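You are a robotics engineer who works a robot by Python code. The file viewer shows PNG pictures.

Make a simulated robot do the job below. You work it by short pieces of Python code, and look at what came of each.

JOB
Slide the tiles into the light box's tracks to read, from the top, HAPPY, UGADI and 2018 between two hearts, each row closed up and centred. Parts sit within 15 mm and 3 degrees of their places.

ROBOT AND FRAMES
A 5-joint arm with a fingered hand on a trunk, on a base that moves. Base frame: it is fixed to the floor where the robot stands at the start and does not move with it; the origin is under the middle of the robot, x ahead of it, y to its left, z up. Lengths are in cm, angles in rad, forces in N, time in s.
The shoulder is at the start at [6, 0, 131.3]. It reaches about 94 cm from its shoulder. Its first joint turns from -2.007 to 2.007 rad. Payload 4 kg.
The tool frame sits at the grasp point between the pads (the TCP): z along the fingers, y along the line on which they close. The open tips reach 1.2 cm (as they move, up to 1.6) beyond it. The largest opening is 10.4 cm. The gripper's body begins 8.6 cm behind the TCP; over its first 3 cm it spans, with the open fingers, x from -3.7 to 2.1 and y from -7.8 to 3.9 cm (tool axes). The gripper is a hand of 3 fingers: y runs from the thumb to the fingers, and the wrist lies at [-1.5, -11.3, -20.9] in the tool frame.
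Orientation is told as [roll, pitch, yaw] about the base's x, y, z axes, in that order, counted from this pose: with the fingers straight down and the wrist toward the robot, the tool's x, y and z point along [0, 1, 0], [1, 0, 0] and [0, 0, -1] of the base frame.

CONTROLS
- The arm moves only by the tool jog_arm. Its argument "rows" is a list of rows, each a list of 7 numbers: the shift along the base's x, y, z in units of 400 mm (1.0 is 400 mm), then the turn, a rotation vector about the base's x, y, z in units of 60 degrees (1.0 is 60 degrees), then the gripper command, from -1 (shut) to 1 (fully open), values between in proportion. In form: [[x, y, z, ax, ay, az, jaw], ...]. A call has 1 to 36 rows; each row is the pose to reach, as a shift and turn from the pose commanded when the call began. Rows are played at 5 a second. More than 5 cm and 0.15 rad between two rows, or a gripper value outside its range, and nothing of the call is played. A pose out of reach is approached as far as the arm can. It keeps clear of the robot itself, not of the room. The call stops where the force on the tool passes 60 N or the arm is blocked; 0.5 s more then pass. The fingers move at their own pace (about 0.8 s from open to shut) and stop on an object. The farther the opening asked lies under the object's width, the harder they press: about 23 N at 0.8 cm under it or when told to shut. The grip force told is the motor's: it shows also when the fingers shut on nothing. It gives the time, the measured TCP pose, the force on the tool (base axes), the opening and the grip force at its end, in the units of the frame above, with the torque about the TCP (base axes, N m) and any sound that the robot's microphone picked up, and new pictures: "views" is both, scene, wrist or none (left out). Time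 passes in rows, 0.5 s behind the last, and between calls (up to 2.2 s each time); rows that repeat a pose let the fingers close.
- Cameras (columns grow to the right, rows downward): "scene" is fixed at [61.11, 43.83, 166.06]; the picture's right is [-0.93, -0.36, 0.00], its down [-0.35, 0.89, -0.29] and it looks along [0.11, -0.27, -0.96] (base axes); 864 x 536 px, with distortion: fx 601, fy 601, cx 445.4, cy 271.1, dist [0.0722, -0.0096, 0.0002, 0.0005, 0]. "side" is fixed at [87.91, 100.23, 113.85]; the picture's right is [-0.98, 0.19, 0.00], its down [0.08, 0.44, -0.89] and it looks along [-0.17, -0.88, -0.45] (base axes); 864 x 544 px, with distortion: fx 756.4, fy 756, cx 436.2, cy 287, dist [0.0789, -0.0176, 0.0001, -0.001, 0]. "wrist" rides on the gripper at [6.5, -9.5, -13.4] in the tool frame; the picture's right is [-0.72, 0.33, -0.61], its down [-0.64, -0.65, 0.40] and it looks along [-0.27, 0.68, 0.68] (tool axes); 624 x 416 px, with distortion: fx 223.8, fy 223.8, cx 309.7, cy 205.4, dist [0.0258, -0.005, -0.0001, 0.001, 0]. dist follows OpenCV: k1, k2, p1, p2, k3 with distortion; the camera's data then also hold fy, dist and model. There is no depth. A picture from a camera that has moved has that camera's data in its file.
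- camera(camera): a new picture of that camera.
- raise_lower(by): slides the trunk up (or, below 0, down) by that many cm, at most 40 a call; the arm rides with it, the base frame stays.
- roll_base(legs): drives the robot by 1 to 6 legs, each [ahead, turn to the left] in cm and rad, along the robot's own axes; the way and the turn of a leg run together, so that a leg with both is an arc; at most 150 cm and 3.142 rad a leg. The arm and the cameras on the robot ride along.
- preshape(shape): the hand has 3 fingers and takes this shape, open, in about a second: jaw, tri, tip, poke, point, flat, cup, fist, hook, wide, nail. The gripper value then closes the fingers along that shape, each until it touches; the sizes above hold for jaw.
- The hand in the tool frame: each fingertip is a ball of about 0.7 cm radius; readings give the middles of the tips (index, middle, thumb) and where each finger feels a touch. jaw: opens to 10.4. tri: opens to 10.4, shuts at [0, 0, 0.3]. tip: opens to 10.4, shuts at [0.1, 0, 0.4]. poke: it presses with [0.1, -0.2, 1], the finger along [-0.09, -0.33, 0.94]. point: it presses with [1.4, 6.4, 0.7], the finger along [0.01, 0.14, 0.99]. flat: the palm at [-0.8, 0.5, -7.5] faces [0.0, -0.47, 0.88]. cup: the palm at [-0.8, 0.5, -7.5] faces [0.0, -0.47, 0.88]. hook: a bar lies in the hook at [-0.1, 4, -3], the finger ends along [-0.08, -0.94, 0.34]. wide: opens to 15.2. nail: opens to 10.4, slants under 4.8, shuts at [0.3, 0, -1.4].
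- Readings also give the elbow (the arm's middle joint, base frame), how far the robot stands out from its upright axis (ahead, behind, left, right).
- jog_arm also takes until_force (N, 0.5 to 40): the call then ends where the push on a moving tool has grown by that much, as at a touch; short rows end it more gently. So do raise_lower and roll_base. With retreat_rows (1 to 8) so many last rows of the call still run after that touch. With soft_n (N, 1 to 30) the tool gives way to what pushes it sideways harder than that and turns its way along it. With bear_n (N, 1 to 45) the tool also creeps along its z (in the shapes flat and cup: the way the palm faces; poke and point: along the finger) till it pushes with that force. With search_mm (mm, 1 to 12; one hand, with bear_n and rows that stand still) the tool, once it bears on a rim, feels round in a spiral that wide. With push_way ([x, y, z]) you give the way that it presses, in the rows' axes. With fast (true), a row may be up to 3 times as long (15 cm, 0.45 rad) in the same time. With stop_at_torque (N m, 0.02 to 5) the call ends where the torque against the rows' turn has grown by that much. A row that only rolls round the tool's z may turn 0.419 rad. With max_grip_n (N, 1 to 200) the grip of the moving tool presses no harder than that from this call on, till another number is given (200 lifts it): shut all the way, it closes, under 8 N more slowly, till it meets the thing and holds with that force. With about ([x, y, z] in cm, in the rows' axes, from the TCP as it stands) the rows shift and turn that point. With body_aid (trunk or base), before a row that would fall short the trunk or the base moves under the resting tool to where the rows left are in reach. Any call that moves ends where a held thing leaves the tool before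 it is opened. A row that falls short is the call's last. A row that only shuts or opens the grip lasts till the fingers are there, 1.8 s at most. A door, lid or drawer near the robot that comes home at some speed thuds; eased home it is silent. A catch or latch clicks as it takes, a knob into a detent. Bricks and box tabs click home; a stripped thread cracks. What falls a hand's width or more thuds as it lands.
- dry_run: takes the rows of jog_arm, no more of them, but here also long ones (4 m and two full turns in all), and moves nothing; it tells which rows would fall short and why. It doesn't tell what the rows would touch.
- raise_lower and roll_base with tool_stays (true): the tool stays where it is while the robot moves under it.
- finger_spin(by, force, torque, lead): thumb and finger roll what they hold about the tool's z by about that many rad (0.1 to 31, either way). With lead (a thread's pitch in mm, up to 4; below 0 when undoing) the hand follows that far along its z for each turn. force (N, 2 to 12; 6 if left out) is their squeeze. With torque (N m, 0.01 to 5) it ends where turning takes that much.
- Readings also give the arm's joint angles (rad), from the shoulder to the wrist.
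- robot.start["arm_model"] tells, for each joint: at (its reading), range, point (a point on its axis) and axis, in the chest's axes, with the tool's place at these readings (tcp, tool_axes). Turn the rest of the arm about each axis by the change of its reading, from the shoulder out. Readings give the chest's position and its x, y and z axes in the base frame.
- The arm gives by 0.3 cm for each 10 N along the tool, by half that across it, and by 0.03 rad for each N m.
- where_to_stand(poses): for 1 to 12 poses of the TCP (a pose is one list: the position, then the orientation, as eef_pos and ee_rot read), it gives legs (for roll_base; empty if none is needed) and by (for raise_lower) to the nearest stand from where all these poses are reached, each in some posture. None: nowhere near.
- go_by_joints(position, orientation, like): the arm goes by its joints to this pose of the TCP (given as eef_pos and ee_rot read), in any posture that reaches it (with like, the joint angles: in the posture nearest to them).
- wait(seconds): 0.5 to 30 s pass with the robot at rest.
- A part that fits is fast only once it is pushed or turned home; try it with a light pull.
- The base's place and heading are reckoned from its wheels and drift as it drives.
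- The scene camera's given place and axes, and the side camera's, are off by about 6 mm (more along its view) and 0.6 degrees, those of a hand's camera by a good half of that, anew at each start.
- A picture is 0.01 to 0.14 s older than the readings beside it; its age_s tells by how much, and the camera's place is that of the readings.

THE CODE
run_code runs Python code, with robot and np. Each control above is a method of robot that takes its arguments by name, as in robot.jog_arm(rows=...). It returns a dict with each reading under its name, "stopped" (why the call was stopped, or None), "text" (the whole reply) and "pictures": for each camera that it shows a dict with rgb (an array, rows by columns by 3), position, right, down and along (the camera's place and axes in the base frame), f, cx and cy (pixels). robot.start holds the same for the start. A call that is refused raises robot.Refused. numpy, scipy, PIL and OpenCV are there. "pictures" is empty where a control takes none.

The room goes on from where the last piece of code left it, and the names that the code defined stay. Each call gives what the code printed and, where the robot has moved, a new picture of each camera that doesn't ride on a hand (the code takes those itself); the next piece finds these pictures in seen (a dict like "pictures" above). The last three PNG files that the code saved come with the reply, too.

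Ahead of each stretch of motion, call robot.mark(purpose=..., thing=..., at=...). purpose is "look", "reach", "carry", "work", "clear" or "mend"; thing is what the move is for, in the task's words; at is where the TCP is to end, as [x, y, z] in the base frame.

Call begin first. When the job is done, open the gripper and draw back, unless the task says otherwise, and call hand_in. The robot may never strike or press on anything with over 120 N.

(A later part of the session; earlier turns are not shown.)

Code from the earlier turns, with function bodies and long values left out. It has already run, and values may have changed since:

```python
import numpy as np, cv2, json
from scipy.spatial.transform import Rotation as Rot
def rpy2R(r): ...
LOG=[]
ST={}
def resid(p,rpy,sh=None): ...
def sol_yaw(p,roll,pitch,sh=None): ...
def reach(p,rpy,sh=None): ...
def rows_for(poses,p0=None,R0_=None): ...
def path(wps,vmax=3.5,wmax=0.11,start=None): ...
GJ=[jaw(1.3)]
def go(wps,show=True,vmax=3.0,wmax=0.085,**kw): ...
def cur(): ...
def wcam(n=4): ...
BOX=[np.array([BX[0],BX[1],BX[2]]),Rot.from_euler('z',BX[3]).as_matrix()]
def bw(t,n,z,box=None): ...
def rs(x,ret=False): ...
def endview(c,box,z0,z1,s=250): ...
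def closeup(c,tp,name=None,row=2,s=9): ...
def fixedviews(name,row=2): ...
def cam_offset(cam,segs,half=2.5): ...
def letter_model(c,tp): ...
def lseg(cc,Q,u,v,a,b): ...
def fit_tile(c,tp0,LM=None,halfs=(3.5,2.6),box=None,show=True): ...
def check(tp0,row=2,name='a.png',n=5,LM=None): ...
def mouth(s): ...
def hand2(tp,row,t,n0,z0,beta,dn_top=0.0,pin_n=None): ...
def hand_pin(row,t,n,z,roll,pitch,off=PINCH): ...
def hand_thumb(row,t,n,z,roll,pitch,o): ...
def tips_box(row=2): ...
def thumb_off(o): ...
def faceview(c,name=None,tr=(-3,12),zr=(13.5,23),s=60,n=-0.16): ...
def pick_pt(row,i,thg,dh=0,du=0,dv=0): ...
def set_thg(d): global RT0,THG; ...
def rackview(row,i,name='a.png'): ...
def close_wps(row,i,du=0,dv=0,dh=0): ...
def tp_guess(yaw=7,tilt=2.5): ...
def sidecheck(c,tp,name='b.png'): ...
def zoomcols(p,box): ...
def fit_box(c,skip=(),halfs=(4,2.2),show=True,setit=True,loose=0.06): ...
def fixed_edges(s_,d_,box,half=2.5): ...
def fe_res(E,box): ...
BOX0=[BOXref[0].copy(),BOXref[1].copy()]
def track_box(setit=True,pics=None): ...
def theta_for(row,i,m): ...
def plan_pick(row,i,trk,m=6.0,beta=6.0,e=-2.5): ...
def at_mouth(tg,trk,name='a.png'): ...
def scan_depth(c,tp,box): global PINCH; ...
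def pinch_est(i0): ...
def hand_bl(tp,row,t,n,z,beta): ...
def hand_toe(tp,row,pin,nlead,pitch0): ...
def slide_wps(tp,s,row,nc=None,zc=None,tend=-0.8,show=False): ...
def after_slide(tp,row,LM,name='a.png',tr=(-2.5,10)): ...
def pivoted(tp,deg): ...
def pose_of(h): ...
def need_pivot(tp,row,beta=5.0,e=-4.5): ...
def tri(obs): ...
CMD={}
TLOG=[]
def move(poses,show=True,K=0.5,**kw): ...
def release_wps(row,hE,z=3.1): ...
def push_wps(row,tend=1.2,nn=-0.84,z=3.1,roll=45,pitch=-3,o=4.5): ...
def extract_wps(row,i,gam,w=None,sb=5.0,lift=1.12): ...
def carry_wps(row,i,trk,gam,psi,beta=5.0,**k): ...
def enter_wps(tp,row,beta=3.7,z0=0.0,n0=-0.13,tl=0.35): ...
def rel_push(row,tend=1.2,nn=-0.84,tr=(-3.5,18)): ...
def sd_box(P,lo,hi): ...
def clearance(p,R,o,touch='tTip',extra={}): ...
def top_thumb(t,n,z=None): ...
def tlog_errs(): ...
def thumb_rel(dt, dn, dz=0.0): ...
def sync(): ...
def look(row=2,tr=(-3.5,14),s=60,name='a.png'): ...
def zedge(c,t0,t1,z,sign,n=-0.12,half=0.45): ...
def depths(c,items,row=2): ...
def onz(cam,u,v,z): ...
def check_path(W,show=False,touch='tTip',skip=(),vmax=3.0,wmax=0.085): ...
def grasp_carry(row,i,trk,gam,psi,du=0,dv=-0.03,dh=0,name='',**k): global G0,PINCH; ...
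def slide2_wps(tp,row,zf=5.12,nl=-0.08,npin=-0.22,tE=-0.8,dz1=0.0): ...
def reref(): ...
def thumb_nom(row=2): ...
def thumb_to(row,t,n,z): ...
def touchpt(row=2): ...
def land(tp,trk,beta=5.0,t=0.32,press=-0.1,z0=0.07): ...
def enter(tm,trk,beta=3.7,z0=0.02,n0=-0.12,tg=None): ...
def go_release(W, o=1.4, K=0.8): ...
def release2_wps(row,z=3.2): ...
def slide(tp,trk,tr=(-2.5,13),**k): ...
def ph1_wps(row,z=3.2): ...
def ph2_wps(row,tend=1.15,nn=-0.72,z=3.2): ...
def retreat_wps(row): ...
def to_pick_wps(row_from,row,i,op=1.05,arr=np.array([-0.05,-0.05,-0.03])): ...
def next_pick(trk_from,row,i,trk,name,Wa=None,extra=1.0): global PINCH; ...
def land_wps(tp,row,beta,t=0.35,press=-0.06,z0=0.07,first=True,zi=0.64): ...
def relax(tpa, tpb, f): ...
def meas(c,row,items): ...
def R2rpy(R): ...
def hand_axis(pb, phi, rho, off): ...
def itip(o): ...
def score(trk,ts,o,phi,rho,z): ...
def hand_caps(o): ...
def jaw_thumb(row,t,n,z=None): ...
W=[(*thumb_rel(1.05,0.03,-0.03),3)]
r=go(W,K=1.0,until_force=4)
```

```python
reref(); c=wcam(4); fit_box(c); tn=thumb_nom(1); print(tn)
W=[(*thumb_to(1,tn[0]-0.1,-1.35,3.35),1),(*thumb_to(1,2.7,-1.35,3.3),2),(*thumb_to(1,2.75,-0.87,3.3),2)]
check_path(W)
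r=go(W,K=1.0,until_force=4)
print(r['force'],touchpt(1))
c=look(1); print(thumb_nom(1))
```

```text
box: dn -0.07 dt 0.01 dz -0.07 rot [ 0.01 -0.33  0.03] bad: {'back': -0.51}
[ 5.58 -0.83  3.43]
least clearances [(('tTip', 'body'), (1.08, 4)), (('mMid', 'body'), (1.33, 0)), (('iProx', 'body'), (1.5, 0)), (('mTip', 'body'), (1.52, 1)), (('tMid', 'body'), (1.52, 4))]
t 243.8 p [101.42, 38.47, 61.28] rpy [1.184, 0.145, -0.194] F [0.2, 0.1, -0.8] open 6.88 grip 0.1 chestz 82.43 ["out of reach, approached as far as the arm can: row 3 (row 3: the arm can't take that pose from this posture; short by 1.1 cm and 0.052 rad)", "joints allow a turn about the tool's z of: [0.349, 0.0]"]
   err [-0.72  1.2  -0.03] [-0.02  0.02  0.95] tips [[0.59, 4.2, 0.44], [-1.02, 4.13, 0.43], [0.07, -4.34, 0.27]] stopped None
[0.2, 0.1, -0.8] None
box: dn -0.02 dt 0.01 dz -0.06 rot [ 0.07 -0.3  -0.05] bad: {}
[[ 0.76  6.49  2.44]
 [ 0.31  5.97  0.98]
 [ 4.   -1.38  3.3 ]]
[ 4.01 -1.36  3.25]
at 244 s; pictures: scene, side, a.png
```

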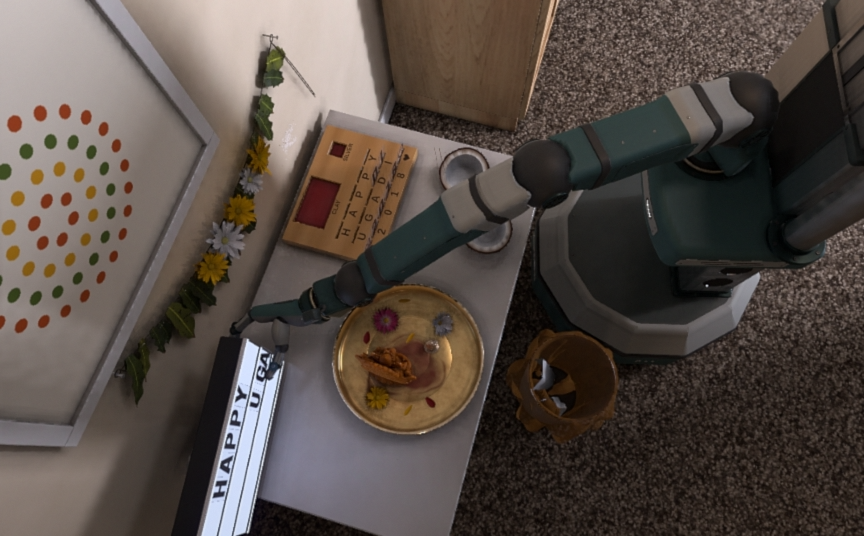

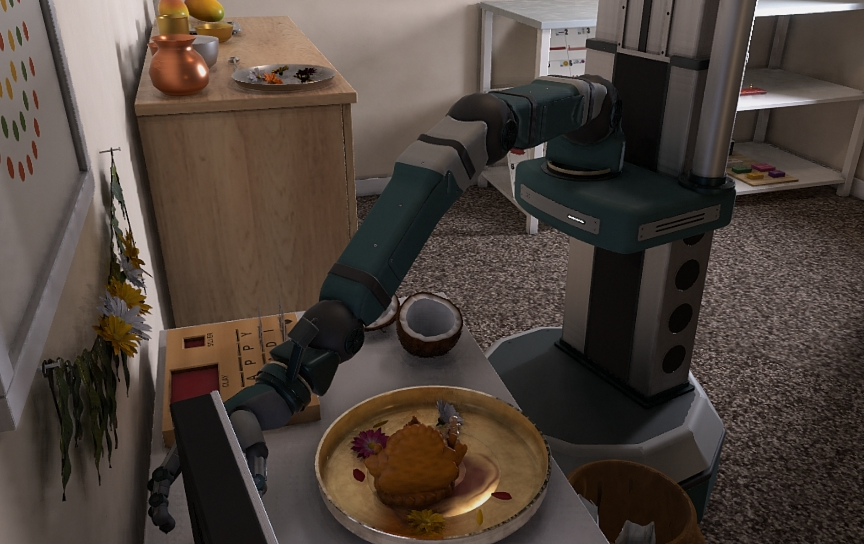

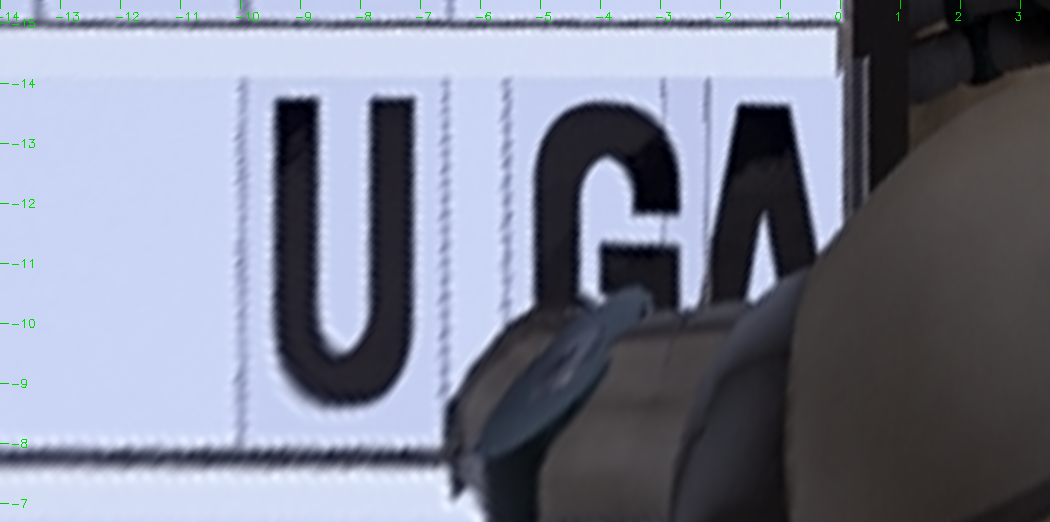

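```python
print(r['text'])
print(robot.start['arm_model'])
for tl in TLOG[-1:]:
    for p,q,g in tl['poses']: print(np.round(p,2),np.round(q,4),reach(p,q))
```

```text
time: 243.8
eef_pos: [101.42, 38.47, 61.28]
ee_rot: [1.184, 0.145, -0.194]
force: [0.2, 0.1, -0.8]
torque: [0.01, 0.01, 0.0]
opening: 6.88
finger_force: 0.1
shape: jaw
fingertips: [[0.59, 4.2, 0.44], [-1.02, 4.13, 0.43], [0.07, -4.34, 0.27]]
joint angles: [-0.412, 1.347, 0.0, 0.826, 0.0, -0.206, 1.452]
elbow: [64.39, -0.25, 86.28]
out of reach, approached as far as the arm can: row 3 (row 3: the arm can't take that pose from this posture; short by 1.1 cm and 0.052 rad)
joints allow a turn about the tool's z of: [0.349, 0.0]
trunk travel left (down, up): [-33.6, 65.4]
robot x, y, heading: [33.27, -24.75, 0.323]
stands out: [89.7, 28.6, 42.1, 32.6]
chest position: [33.29, -24.81, 82.43]
chest axes: [[0.9479, 0.3187, -0.0001], [-0.3187, 0.9479, -0.0002], [0.0001, 0.0002, 1.0]]
{'at': [-0.0103, 1.18508, 0.0, 2.55028, 0.0, -1.23953, 0.00855], 'range': [[-1.95477, 1.95477], [-0.31416, 2.70526], [0.0, 0.0], [0.03491, 2.56563], [0.0, 0.0], [-2.00713, 2.00713], [-3.00197, 3.00197]], 'point': [[6.0, -0.01, -9.99], [6.0, -0.01, 0.01], [15.43, 0.09, 3.84], [38.84, 0.33, 9.31], [35.59, 0.29, -2.19], [22.1, 0.16, -22.17], [26.31, 0.2, -27.76]], 'axis': [[0.0, 0.0001, -1.0], [-0.0103, 0.9999, 0.0001], [0.0, 0.0, 0.0], [-0.0103, 0.9999, 0.0001], [0.0, 0.0, 0.0], [-0.0103, 0.9999, 0.0001], [0.6018, 0.0062, -0.7986]], 'slides': [False, False, False, False, False, False, False], 'tcp': [33.44, 1.81, -43.09], 'tool_axes': [[-0.0034, 1.0, 0.0052], [1.0, 0.0034, 0.0], [0.0, 0.0052, -1.0]]}
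[101.01  39.95  61.35] [ 1.18  0.14 -0.18] 67.36764384337611
[101.26  38.46  61.31] [ 1.18  0.14 -0.19] 66.50767836650833
[101.64  37.14  61.3 ] [ 1.18  0.14 -0.21] 65.87506992511193
[101.93  37.21  61.3 ] [ 1.18  0.14 -0.21] 66.13379972468917
[102.09  37.29  61.3 ] [ 1.18  0.14 -0.21] 66.29938056697323
at 244 s; pictures: none, as the robot has not moved
```

```python
sync()
W=[(*thumb_to(1,2.7,-1.35,3.3),2),(*thumb_to(1,2.75,-0.87,3.3),2)]
P=path(W,3.0,0.085); rows=rows_for(P,CMD['p'],CMD['R'])
print(np.round(rows,4))
print(robot.dry_run(rows=rows)['text'])
print('resid now',resid(cur()[0],ST['ee_rot']), sol_yaw(cur()[0],*ST['ee_rot'][:2]), ST['ee_rot'])
for k in range(-6,0):
    L=LOG[k]; print(L['time'],L['eef_pos'],L['ee_rot'],L.get('joint angles') or [x for x in L['text'].split('\n') if 'joint angles' in x], [x for x in L['text'].split('\n') if 'allow' in x])
```

```text
[[ 0.   -0.02  0.    0.   -0.   -0.01  0.35]
 [ 0.01 -0.03  0.    0.   -0.   -0.01  0.35]
 [ 0.01 -0.03  0.    0.   -0.   -0.02  0.35]
 [ 0.02 -0.03  0.    0.   -0.   -0.02  0.35]]
every row is in reach
fingertips at the last pose, as now bent (base frame): [[106.2, 36.9, 61.1], [105.9, 36.3, 59.6], [97.9, 38.4, 61.8]]
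resid now 0.0006521281224566495 [ 1.18  0.14 -0.19] [1.184, 0.145, -0.194]
236.9 [100.67, 40.51, 61.34] [1.181, 0.146, -0.17] [-0.435, 1.393, 0.0, 0.73, 0.0, -0.155, 1.45] ["joints allow a turn about the tool's z of: [0.0, -0.175]"]
238.0 [101.23, 40.73, 61.38] [1.181, 0.144, -0.172] [-0.433, 1.428, 0.0, 0.654, 0.0, -0.115, 1.45] ["joints allow a turn about the tool's z of: [0.0, -0.175]"]
238.9 [101.01, 41.85, 61.28] [1.182, 0.144, -0.161] [-0.442, 1.471, 0.0, 0.567, 0.0, -0.07, 1.449] ["joints allow a turn about the tool's z of: [0.0, -0.175]"]
241.3 [101.57, 39.02, 61.45] [1.182, 0.143, -0.188] [-0.415, 1.374, 0.0, 0.766, 0.0, -0.173, 1.45] ["joints allow a turn about the tool's z of: [0.0, -0.175]"]
242.4 [101.56, 40.12, 61.45] [1.184, 0.145, -0.179] [-0.426, 1.41, 0.0, 0.691, 0.0, -0.134, 1.452] ["joints allow a turn about the tool's z of: [0.0, -0.175]"]
243.8 [101.42, 38.47, 61.28] [1.184, 0.145, -0.194] [-0.412, 1.347, 0.0, 0.826, 0.0, -0.206, 1.452] ["joints allow a turn about the tool's z of: [0.349, 0.0]"]
at 244 s; pictures: scene, side
```

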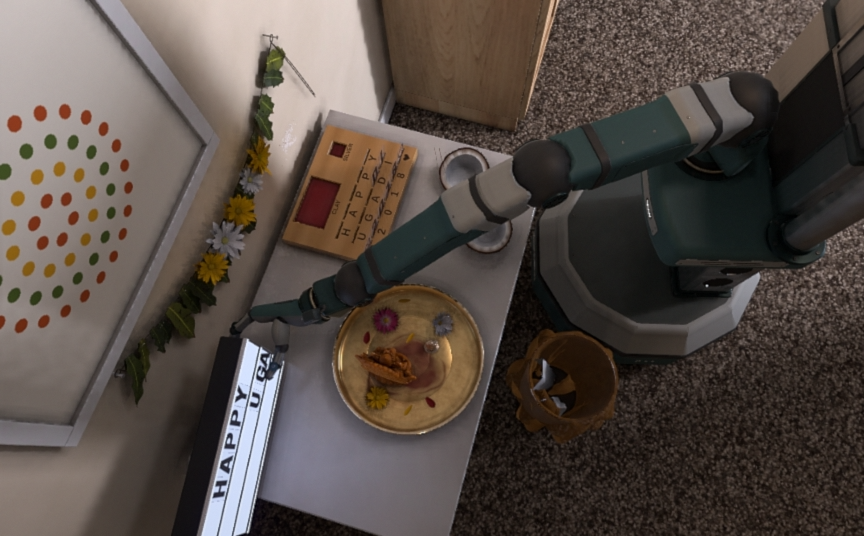

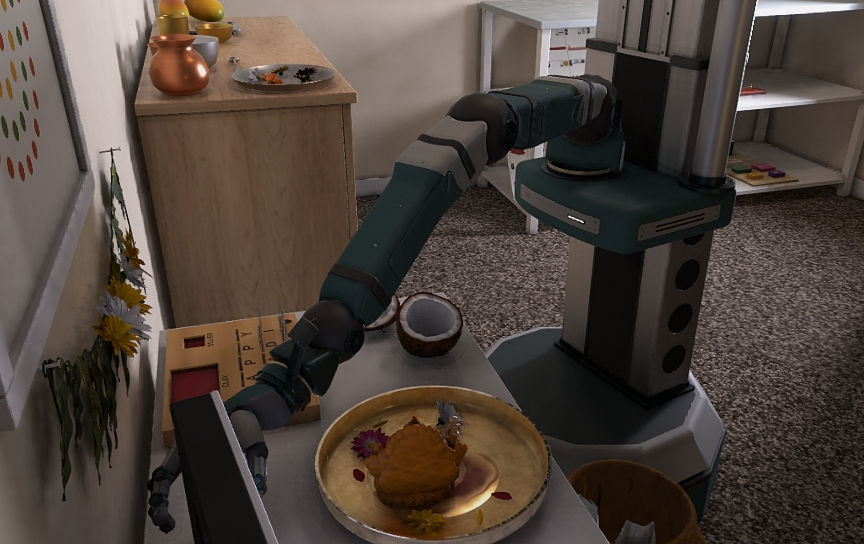

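```python
for k,L in enumerate(LOG):
    a=[x.split(':')[1] for x in L['text'].split('\n') if 'allow' in x]
    if k>len(LOG)-45: print(k,L['time'],np.round(np.degrees(L['ee_rot']),1),a,L['stopped'], 'OOR' if 'out of reach' in L['text'] else '')
d=robot.dry_run(rows=[[0,0,0,0,0,0,GJ[0]]]); print(d['text'])
# how far can the orientation be turned about base z each way before it is refused?
for a in (-0.12,-0.09,-0.06,-0.03,0.03,0.06,0.09,0.12):
    d=robot.dry_run(rows=[[0,0,0,0,0,a/(np.pi/3),GJ[0]]]); print(a,d['text'][:230].replace('\n',' | '))
```

```text
65 150.9 [ 35.2 -32.1  13.9] [' [0.0, 0.0]'] None 
66 152.9 [ 35.1 -32.4  13.3] [' [0.0, 0.0]'] None 
67 154.2 [ 35.1 -32.1  13.9] [' [0.0, 0.0]'] None 
68 155.9 [ 35.  -32.2  16.4] [' [0.0, 0.0]'] None 
69 158.0 [ 35.1 -32.4  14.9] [' [0.0, 0.0]'] None 
70 159.6 [ 35.1 -32.1  17.1] [' [0.0, 0.0]'] None 
71 160.9 [ 35.1 -32.5  17.7] [' [0.0, 0.0]'] None 
72 166.1 [22.3  0.1 -1.8] [' [0.0, 0.0]'] None 
73 167.7 [22.2  0.  -1.8] [' [0.0, 0.0]'] None 
74 172.0 [37.  -0.9  1.2] [' [0.0, 0.0]'] None 
75 173.8 [35.4  0.3  2.2] [' [0.0, 0.0]'] None 
76 175.1 [33.9 -0.2  4. ] [' [0.0, 0.0]'] None 
77 176.5 [36.3  0.2  2.9] [' [0.0, 0.0]'] None 
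78 179.3 [44.7 -2.9 -3.2] [' [0.0, 0.0]'] None 
79 181.6 [44.9 -3.1 -0.5] [' [0.0, 0.0]'] None 
80 186.0 [19.1 -0.6 -1.9] [' [0.0, 0.0]'] None 
81 187.6 [18.8 -0.1 -1.9] [' [0.0, 0.0]'] None 
82 192.4 [37.7 -0.8  0.9] [' [0.0, 0.0]'] None 
83 194.2 [38.2  0.8  0.4] [' [0.0, 0.0]'] None 
84 195.7 [36.6 -0.3  1.9] [' [0.0, 0.0]'] None 
85 197.1 [36.2 -0.4  2.5] [' [0.0, 0.0]'] None 
86 198.4 [38.6  0.2  1.7] [' [0.0, 0.0]'] None 
87 201.1 [44.6 -3.2 -3. ] [' [0.0, 0.0]'] None 
88 202.4 [45.1 -3.  -2.2] [' [0.0, 0.0]'] None 
89 204.2 [45.  -2.9 -0.7] [' [0.0, 0.0]'] None 
90 208.9 [15.7 -0.6 -2.1] [' [0.0, 0.0]'] None 
91 210.6 [15.6 -0.1 -2. ] [' [0.0, 0.0]'] None 
92 215.6 [37.1 -0.3  1. ] [' [0.0, 0.0]'] None 
93 217.4 [35.6  3.9  0.2] [' [0.0, 0.0]'] None 
94 218.5 [37.2  3.5 -0.9] [' [0.0, 0.0]'] None 
95 220.1 [36.7  2.7  0. ] [' [0.0, 0.0]'] None 
96 221.3 [35.5  2.3  1.4] [' [0.0, 0.0]'] None 
97 222.7 [37.4  2.9  0.8] [' [0.0, 0.0]'] None 
98 223.6 [34.7  2.1  3. ] [' [0.0, 0.0]'] None 
99 226.3 [44.7 -3.  -2.9] [' [0.0, 0.0]'] None 
100 227.8 [44.9 -2.7 -2.2] [' [0.0, 0.0]'] None 
101 229.2 [ 61.9   6.1 -13. ] [' [0.0, -0.175]'] None 
102 230.1 [ 61.8   6.  -13.1] [] None 
103 236.9 [67.7  8.4 -9.7] [' [0.0, -0.175]'] None 
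104 238.0 [67.7  8.3 -9.9] [' [0.0, -0.175]'] None 
105 238.9 [67.7  8.3 -9.2] [' [0.0, -0.175]'] None 
106 241.3 [ 67.7   8.2 -10.8] [' [0.0, -0.175]'] None 
107 242.4 [ 67.8   8.3 -10.3] [' [0.0, -0.175]'] None 
108 243.8 [ 67.8   8.3 -11.1] [' [0.349, 0.0]'] None OOR
every row is in reach
fingertips at the last pose, as now bent (base frame): [[105.5, 38.1, 61.1], [105.1, 37.5, 59.5], [97.1, 39.5, 61.8]]
-0.12 would fall short: row 1 (row 1: the arm can't take that pose from this posture; short by 0.1 cm and 0.122 rad; no clear posture reaches the last pose from here; with body_aid the robot looks for a place from which the rows are in 
-0.09 would fall short: row 1 (row 1: the arm can't take that pose from this posture; short by 0.1 cm and 0.087 rad; no clear posture reaches the last pose from here; with body_aid the robot looks for a place from which the rows are in 
-0.06 would fall short: row 1 (row 1: the arm can't take that pose from this posture; short by 0.1 cm and 0.052 rad; no clear posture reaches the last pose from here; with body_aid the robot looks for a place from which the rows are in 
-0.03 every row is in reach | fingertips at the last pose, as now bent (base frame): [[105.5, 38.0, 61.1], [105.1, 37.4, 59.5], [97.1, 39.6, 61.8]]
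0.03 every row is in reach | fingertips at the last pose, as now bent (base frame): [[105.5, 38.3, 61.1], [105.2, 37.7, 59.5], [97.1, 39.3, 61.8]]
0.06 would fall short: row 1 (row 1: the arm can't take that pose from this posture; short by 0.1 cm and 0.052 rad; no clear posture reaches the last pose from here; it does with the base 10.0 cm ahead and 0.0 to the left; with body_ai
0.09 would fall short: row 1 (row 1: the arm can't take that pose from this posture; short by 0.1 cm and 0.087 rad; no clear posture reaches the last pose from here; with body_aid the robot looks for a place from which the rows are in 
0.12 would fall short: row 1 (row 1: the arm can't take that pose from this posture; short by 0.1 cm and 0.122 rad; no clear posture reaches the last pose from here; it does with the base 20.0 cm ahead and 0.0 to the left; with body_ai
at 244 s; pictures: scene, side
```

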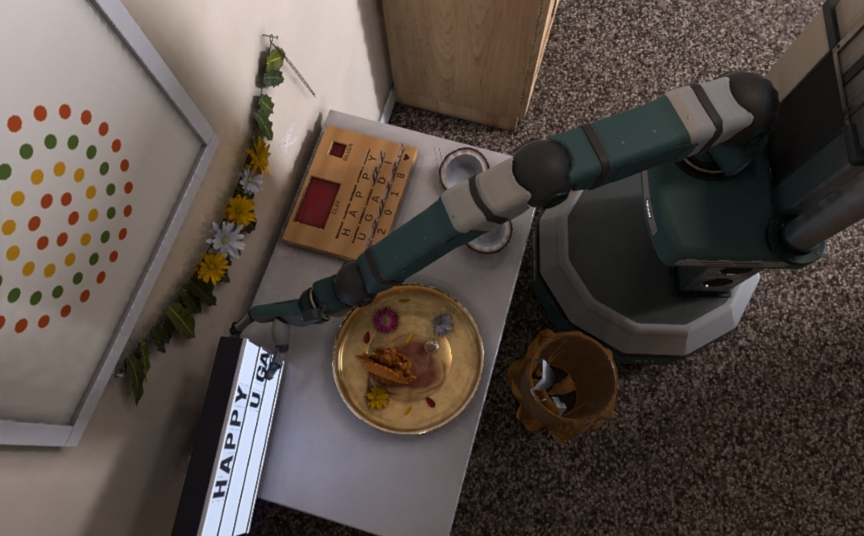

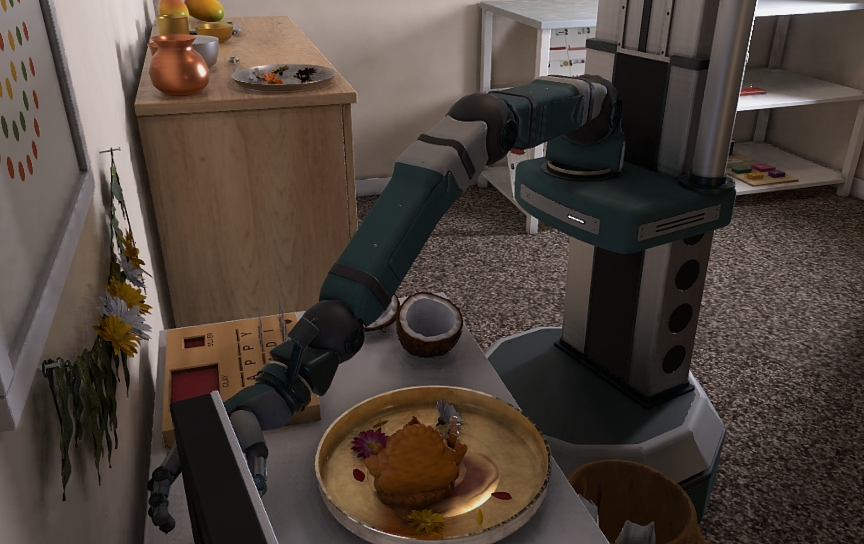

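```python
def drift():
    # how far the commanded orientation lies off what the 5-joint arm can take, about base z (no motion)
    out=[]
    for sg in (-1,1):
        lo,hi=0.0,0.11
        for _ in range(5):
            m=(lo+hi)/2
            ok='every row' in robot.dry_run(rows=[[0,0,0,0,0,sg*m/(np.pi/3),GJ[0]]])['text']
            lo,hi=(m,hi) if ok else (lo,m)
        out.append(sg*(lo+hi)/2)
    return -np.mean(out),out
sync()
W=[(*thumb_to(1,2.7,-1.33,3.3),2),(*thumb_to(1,2.75,-0.86,3.3),2)]
r=go(W,K=1.0,until_force=4)
print(r['force'],touchpt(1))
c=look(1); print(thumb_nom(1))
```

```text
t 245.3 p [102.03, 37.22, 61.3] rpy [1.185, 0.145, -0.207] F [0.0, 0.6, 0.3] open 6.89 grip 0.2 chestz 82.43 ["joints allow a turn about the tool's z of: [0.349, 0.0]"]
   err [-0.12 -0.07 -0.  ] [ 0.02 -0.01  0.12] tips [[0.59, 4.2, 0.44], [-1.02, 4.13, 0.43], [0.07, -4.34, 0.27]] stopped None
[0.0, 0.6, 0.3] None
box: dn -0.07 dt 0.00 dz -0.09 rot [ 0.07 -0.3   0.03] bad: {}
[[-0.67  6.86  2.52]
 [-1.1   6.33  1.06]
 [ 2.7  -0.96  3.38]]
[ 2.71 -0.94  3.33]
at 245 s; pictures: scene, side, a.png
```

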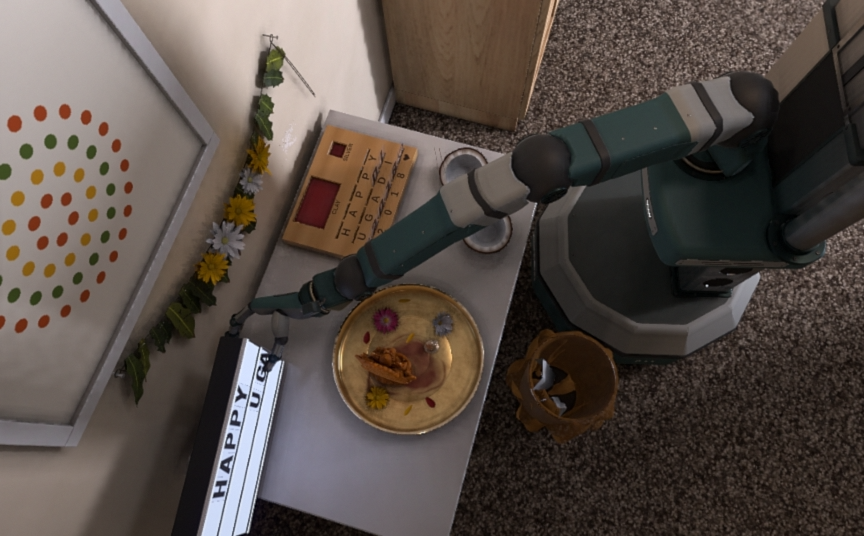

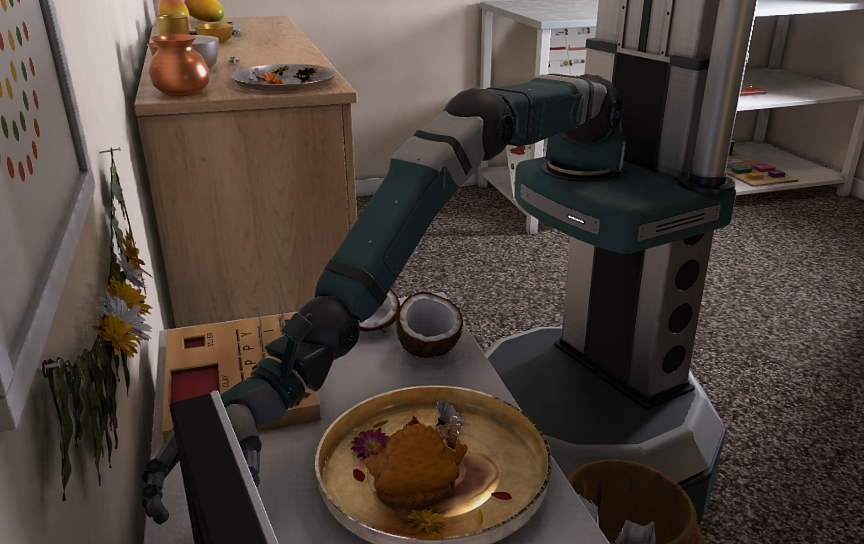

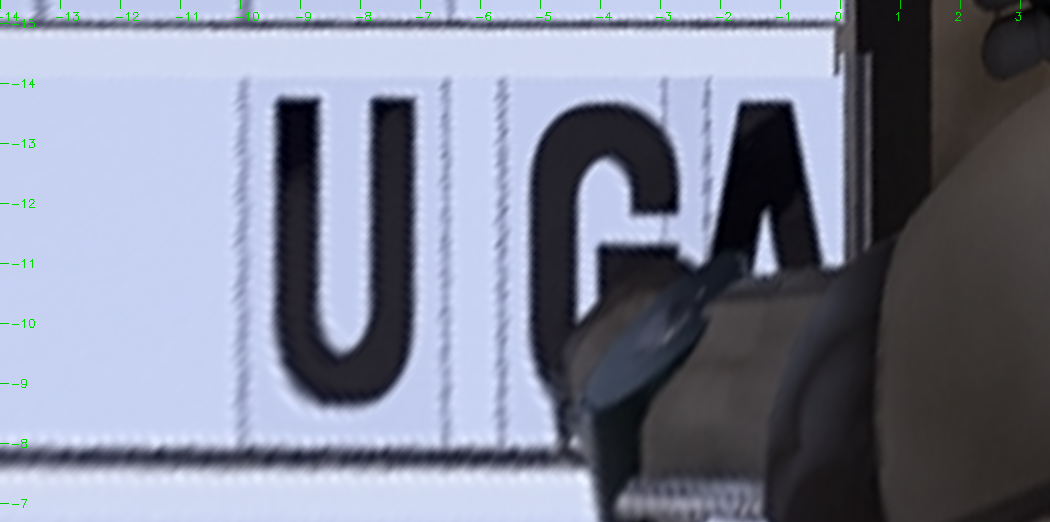

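```python
W=[(*thumb_rel(0.02,0.19,0),2),(*thumb_rel(0.05,0.20,0),1),(*thumb_rel(1.0,0.22,0),3)]
r=go(W,K=1.0,until_force=4)
print(r['force'],touchpt(1))
c=look(1); print(thumb_nom(1))
```

```text
t 247.1 p [101.96, 38.2, 61.36] rpy [1.186, 0.147, -0.201] F [-0.5, -0.4, 0.1] open 6.88 grip 0.0 chestz 82.43 ['touch: [-, -, [0.13, -3.73, 0.53]]', "joints allow a turn about the tool's z of: [0.349, 0.0]"]
   err [-0.05 -0.07  0.05] [0.03 0.11 0.  ] tips [[0.59, 4.2, 0.44], [-1.02, 4.13, 0.43], [0.07, -4.34, 0.27]] stopped None
[-0.5, -0.4, 0.1] [array([ 3.63, -0.15,  3.31])]
box: dn -0.04 dt -0.00 dz -0.08 rot [ 0.06 -0.34  0.09] bad: {}
[[ 0.34  7.01  2.55]
 [-0.1   6.48  1.09]
 [ 3.66 -0.83  3.43]]
[ 3.66 -0.81  3.38]
at 247 s; pictures: scene, side, a.png
```

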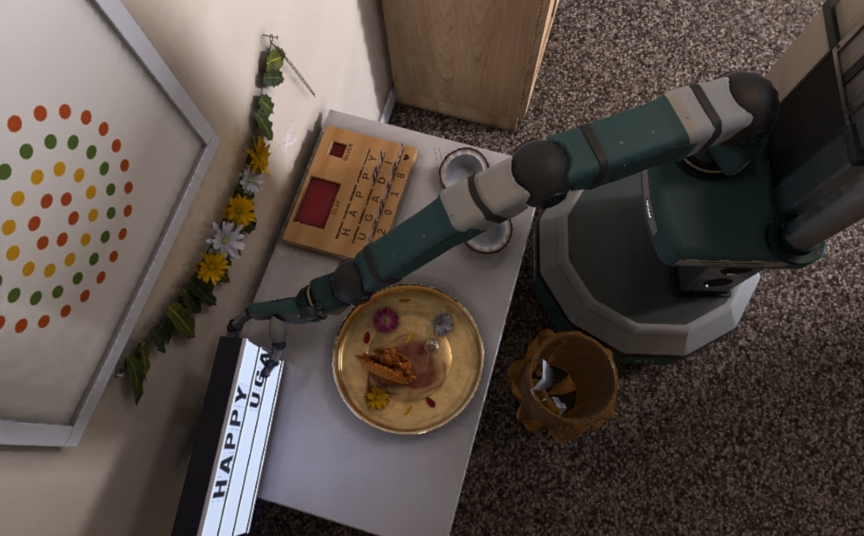

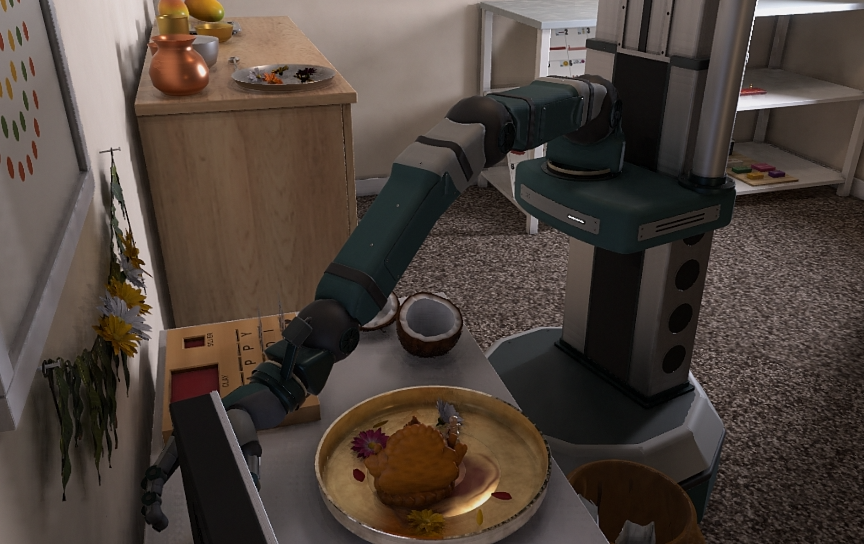

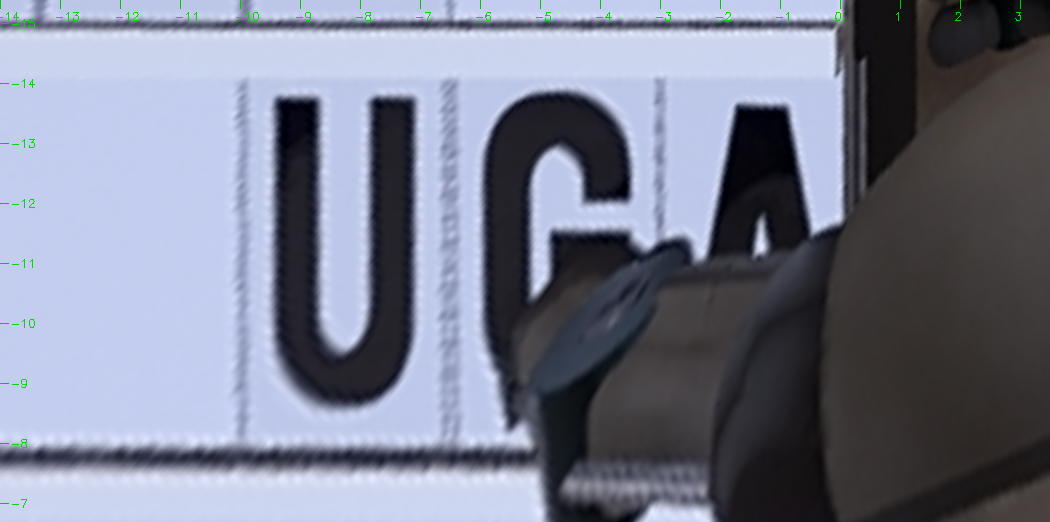

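```python
W=[(*thumb_rel(-0.03,-0.5,0),1),(*thumb_rel(-2.65,-0.5,-0.05),2),(*thumb_rel(-2.6,0.10,-0.08),2)]
robot.mark(purpose='mend',thing='tile A',at=list(map(float,W[-1][0])))
r=go(W,K=1.0,until_force=4)
print(r['force'],touchpt(1))
c=look(1); print(thumb_nom(1))
```

```text
t 249.3 p [102.6, 35.73, 61.29] rpy [1.186, 0.147, -0.227] F [-0.7, -0.1, -0.3] open 6.85 grip 0.0 chestz 82.43 ['touch: [-, -, [0.21, -3.68, 0.54]]', "joints allow a turn about the tool's z of: [0.349, 0.0]"]
   err [-0.06  0.15 -0.03] [0.01 0.02 0.15] tips [[0.59, 4.2, 0.44], [-1.02, 4.13, 0.43], [0.07, -4.34, 0.27]] stopped None
[-0.7, -0.1, -0.3] [array([ 1.18, -0.03,  3.25])]
box: dn 0.01 dt -0.02 dz -0.08 rot [ 0.07 -0.28  0.26] bad: {}
[[-2.32  6.93  2.45]
 [-2.73  6.39  0.99]
 [ 1.23 -0.81  3.33]]
[ 1.24 -0.79  3.28]
at 249 s; pictures: scene, side, a.png
```

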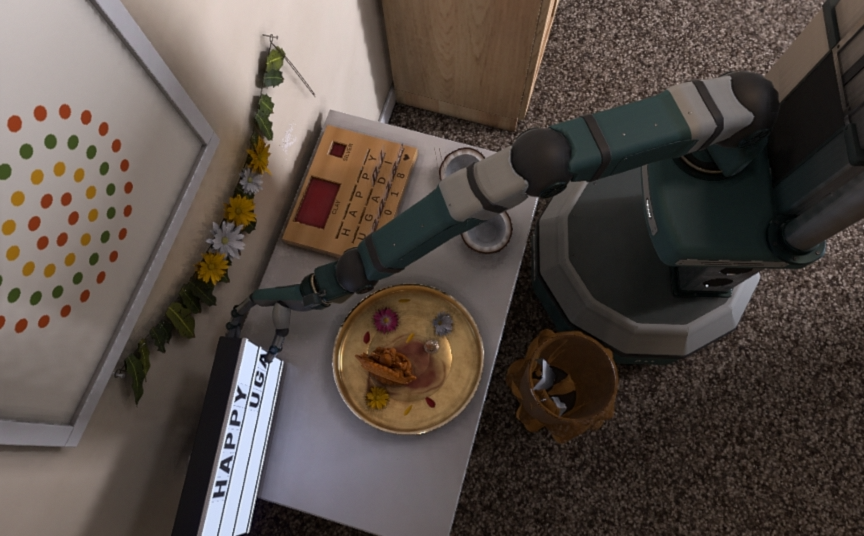

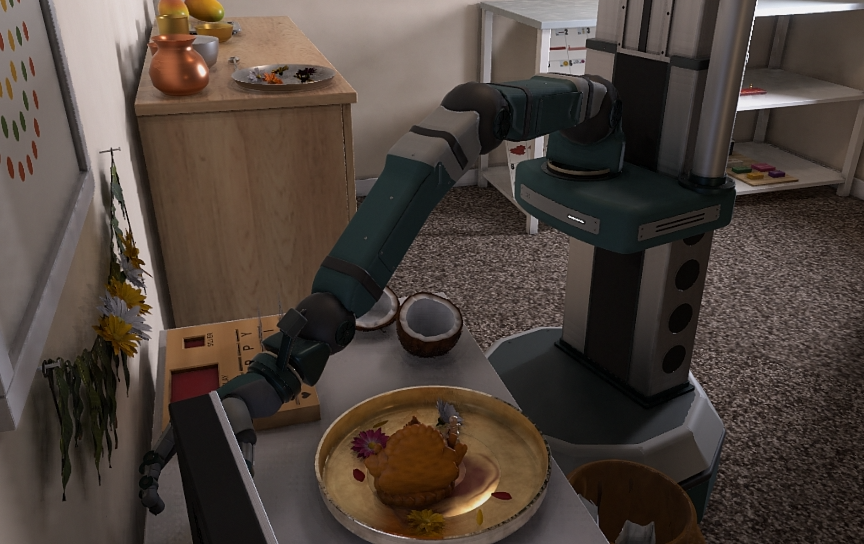

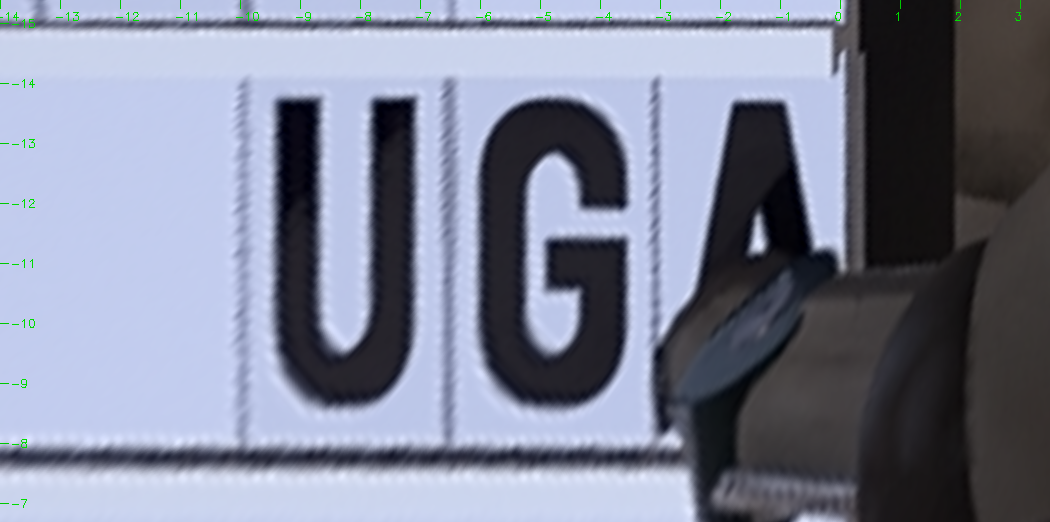

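```python
W=[(*thumb_rel(1.0,0.0,0),3)]
robot.mark(purpose='work',thing='tiles U, G, A',at=list(map(float,thumb_rel(3.1,0,0)[0])))
r=go(W,K=1.0,until_force=4)
print(r['force'],touchpt(1))
c=look(1); print(thumb_nom(1))
```

```text
t 250.4 p [102.44, 36.75, 61.28] rpy [1.186, 0.148, -0.216] F [0.2, -0.1, -0.2] open 6.84 grip 0.0 chestz 82.43 ["joints allow a turn about the tool's z of: [0.349, 0.0]"]
   err [ 0.05 -0.01  0.04] [0.03 0.03 0.05] tips [[0.59, 4.2, 0.44], [-1.02, 4.13, 0.43], [0.07, -4.34, 0.27]] stopped None
[0.2, -0.1, -0.2] None
box: dn 0.09 dt 0.01 dz -0.05 rot [ 0.13 -0.29  0.29] bad: {}
[[-1.3   6.93  2.46]
 [-1.73  6.39  1.  ]
 [ 2.17 -0.84  3.34]]
[ 2.17 -0.82  3.28]
at 250 s; pictures: scene, side, a.png
```

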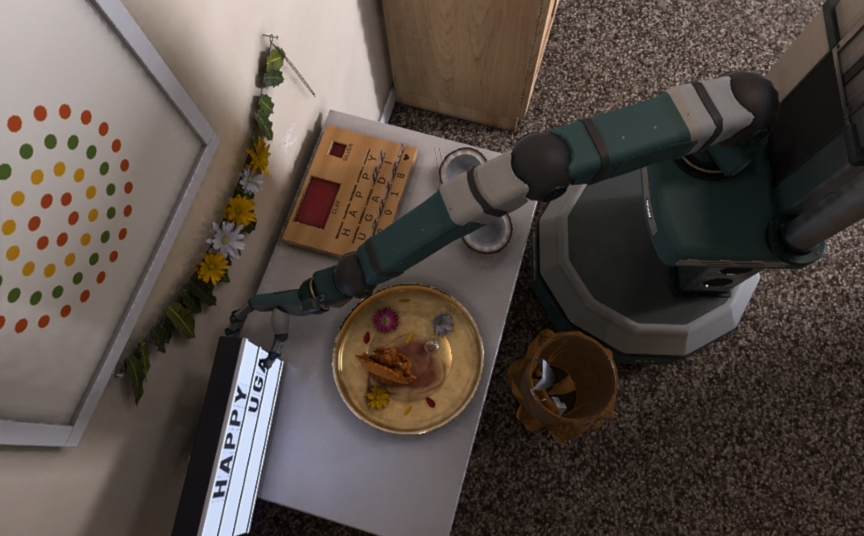

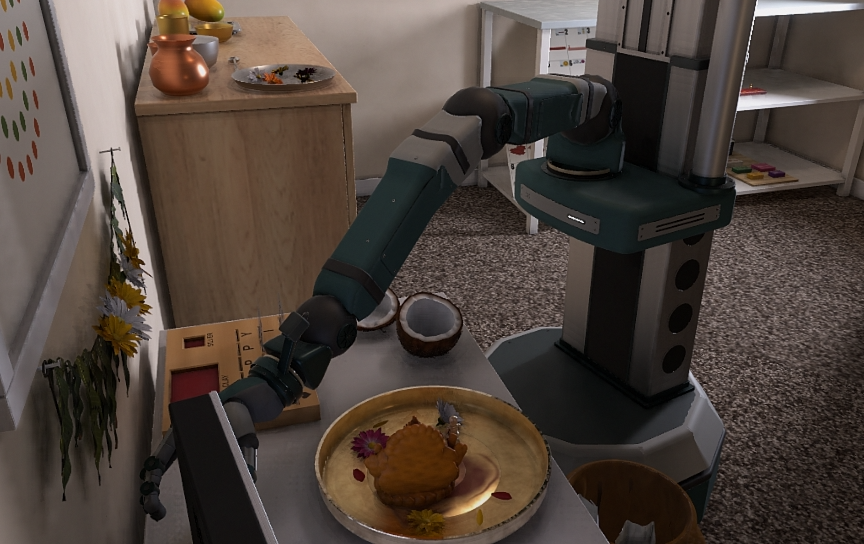

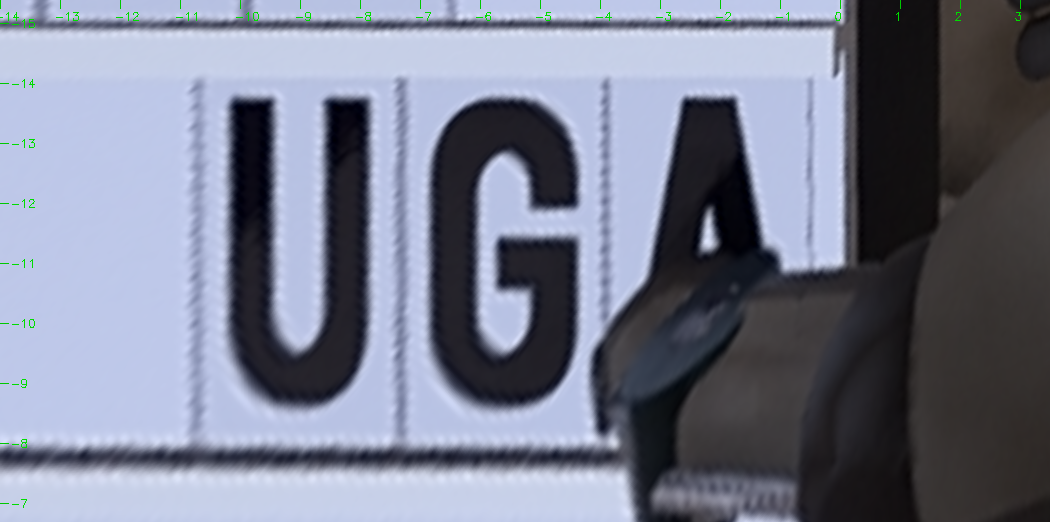

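```python
reref()
W=[(*thumb_rel(0.1,0.08,0),1),(*thumb_rel(2.25,0.10,0),4)]
r=go(W,K=1.0,until_force=4)
print(r['force'],touchpt(1))
c=look(1); print(thumb_nom(1))
```

```text
t 252.0 p [102.05, 38.92, 61.11] rpy [1.188, 0.146, -0.197] F [-1.1, 0.5, 0.3] open 7.15 grip 0.1 chestz 82.43 ['touch: [-, -, [0.25, -3.57, 0.57]]', "joints allow a turn about the tool's z of: [0.349, 0.0]"]
   err [ 0.03 -0.06 -0.16] [ 0.06 -0.09 -0.02] tips [[0.59, 4.2, 0.44], [-1.02, 4.13, 0.43], [0.05, -4.33, 0.36]] stopped None
[-1.1, 0.5, 0.3] [array([4.34, 0.11, 3.11])]
box: dn 0.11 dt -0.09 dz -0.04 rot [ 0.09 -0.41  0.48] bad: {'back': -0.42}
[[ 1.05  6.93  2.28]
 [ 0.62  6.39  0.82]
 [ 4.49 -0.85  3.11]]
[ 4.43 -0.87  3.11]
at 252 s; pictures: scene, side, a.png
```

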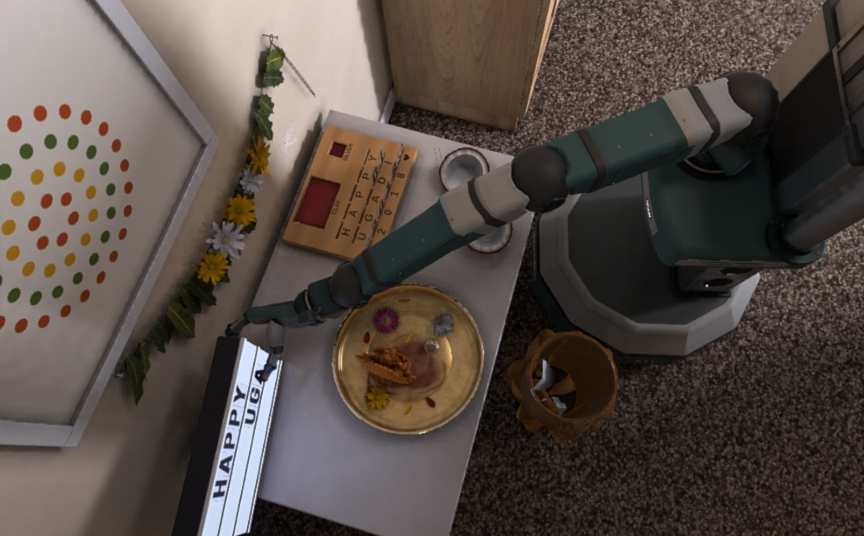

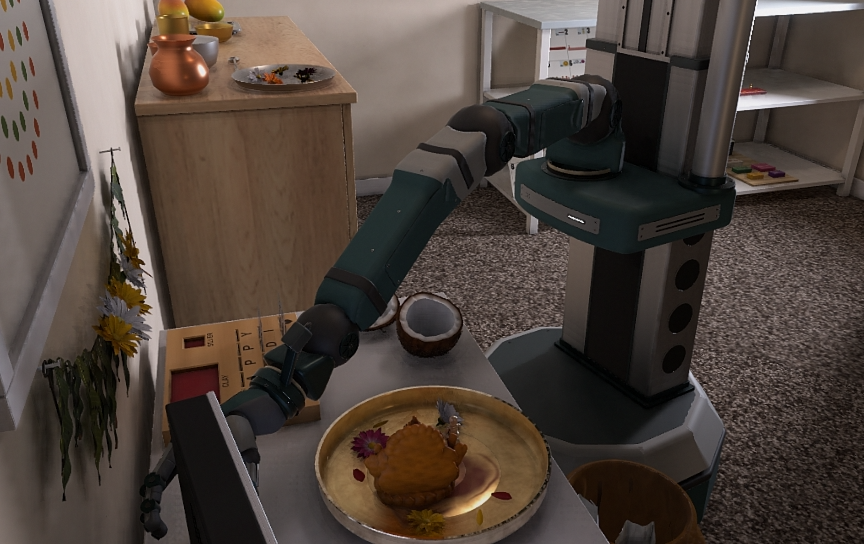

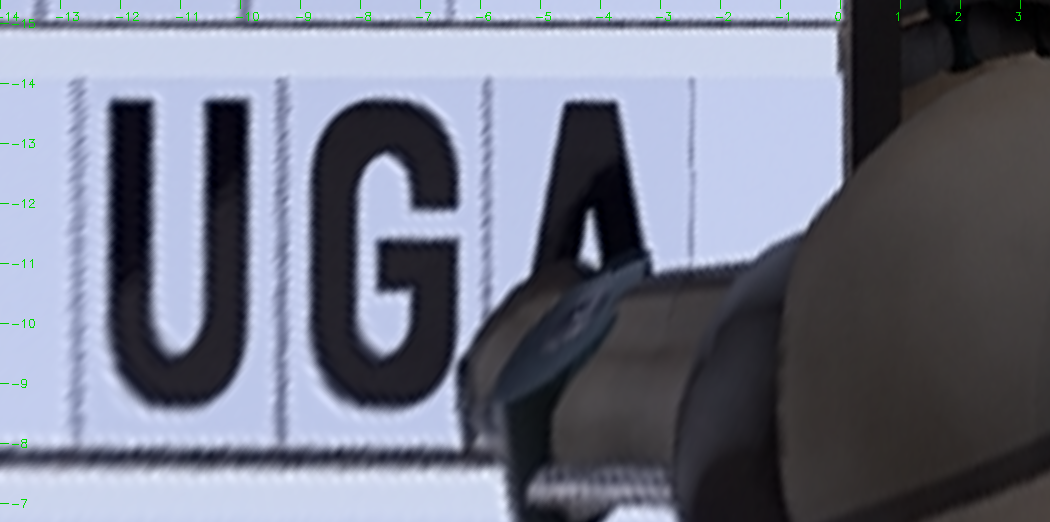

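```python
reref(); c=wcam(4); fit_box(c); tn=thumb_nom(1)
print('box vs start',BOX0[1].T@(BOX[0]-BOX0[0]),np.degrees(Rot.from_matrix(BOX0[1].T@BOX[1]).as_rotvec()))
W=[(*thumb_rel(-0.1,-0.55,0.05),1),(*jaw_thumb(1,-2.0,-2.0,3.8),3),(bw(-10.0,-0.3,12.5),np.radians(48),np.radians(0),1.0,None)]
check_path(W,True)
print(clearance(W[-1][0],rpy2R(sol_yaw(*W[-1][:3])),10.4))
```

```text
box: dn -0.08 dt -0.01 dz -0.06 rot [ 0.1  -0.36  0.03] bad: {'back': -0.47}
box vs start [ 1.16  1.66 -0.06] [ 0.1  -0.36  1.84]
0 [ 2.2  2.3 10.3] [ 68.   8. -11.] reach 66.9 [(('mTip', 'body'), 1.46), (('mMid', 'body'), 1.62), (('tTip', 'body'), 1.65)]
1 [ 0.7  2.2 10.4] [ 68.   8. -12.] reach 66.0 [(('mTip', 'body'), 1.64), (('tTip', 'body'), 1.76), (('iTip', 'body'), 1.91)]
2 [-2.   1.9 10.7] [ 68.   8. -13.] reach 64.5 [(('tTip', 'body'), 1.97), (('tTip', 'rail2'), 2.57), (('tMid', 'body'), 2.58)]
3 [-4.3  1.6 11. ] [ 68.   8. -15.] reach 63.1 [(('tTip', 'rail2'), 3.03), (('tTip', 'body'), 3.18), (('tTip', 'rail1'), 3.76)]
4 [-5.9  1.1 11.3] [ 66.   7. -15.] reach 62.1 [(('tTip', 'rail2'), 4.07), (('iMid', 'wall'), 4.24), (('iTip', 'wall'), 4.34)]
5 [-7.4  0.6 11.7] [ 61.   5. -14.] reach 61.2 [(('iMid', 'wall'), 4.33), (('iTip', 'wall'), 4.43), (('mMid', 'wall'), 4.86)]
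6 [-8.7  0.2 12.1] [ 55.   3. -13.] reach 60.7 [(('iMid', 'wall'), 4.27), (('iTip', 'wall'), 4.37), (('iProx', 'flowers'), 4.53)]
7 [-9.7 -0.2 12.4] [ 50.   1. -10.] reach 60.5 [(('iProx', 'flowers'), 3.88), (('iMid', 'wall'), 4.14), (('iTip', 'wall'), 4.23)]
8 [-10.   -0.3  12.5] [48.  0. -9.] reach 60.5 [(('iProx', 'flowers'), 3.61), (('iMid', 'wall'), 4.07), (('iTip', 'wall'), 4.15)]
least clearances [(('mTip', 'body'), (1.46, 0)), (('mMid', 'body'), (1.62, 0)), (('tTip', 'body'), (1.65, 0)), (('iMid', 'body'), (1.88, 0)), (('iTip', 'body'), (1.91, 1))]
[(('iProx', 'flowers'), 3.61), (('iMid', 'wall'), 4.07), (('iTip', 'wall'), 4.15), (('iMid', 'flowers'), 4.24), (('palm', 'flowers'), 4.46)]
at 252 s; pictures: none, as the robot has not moved
```

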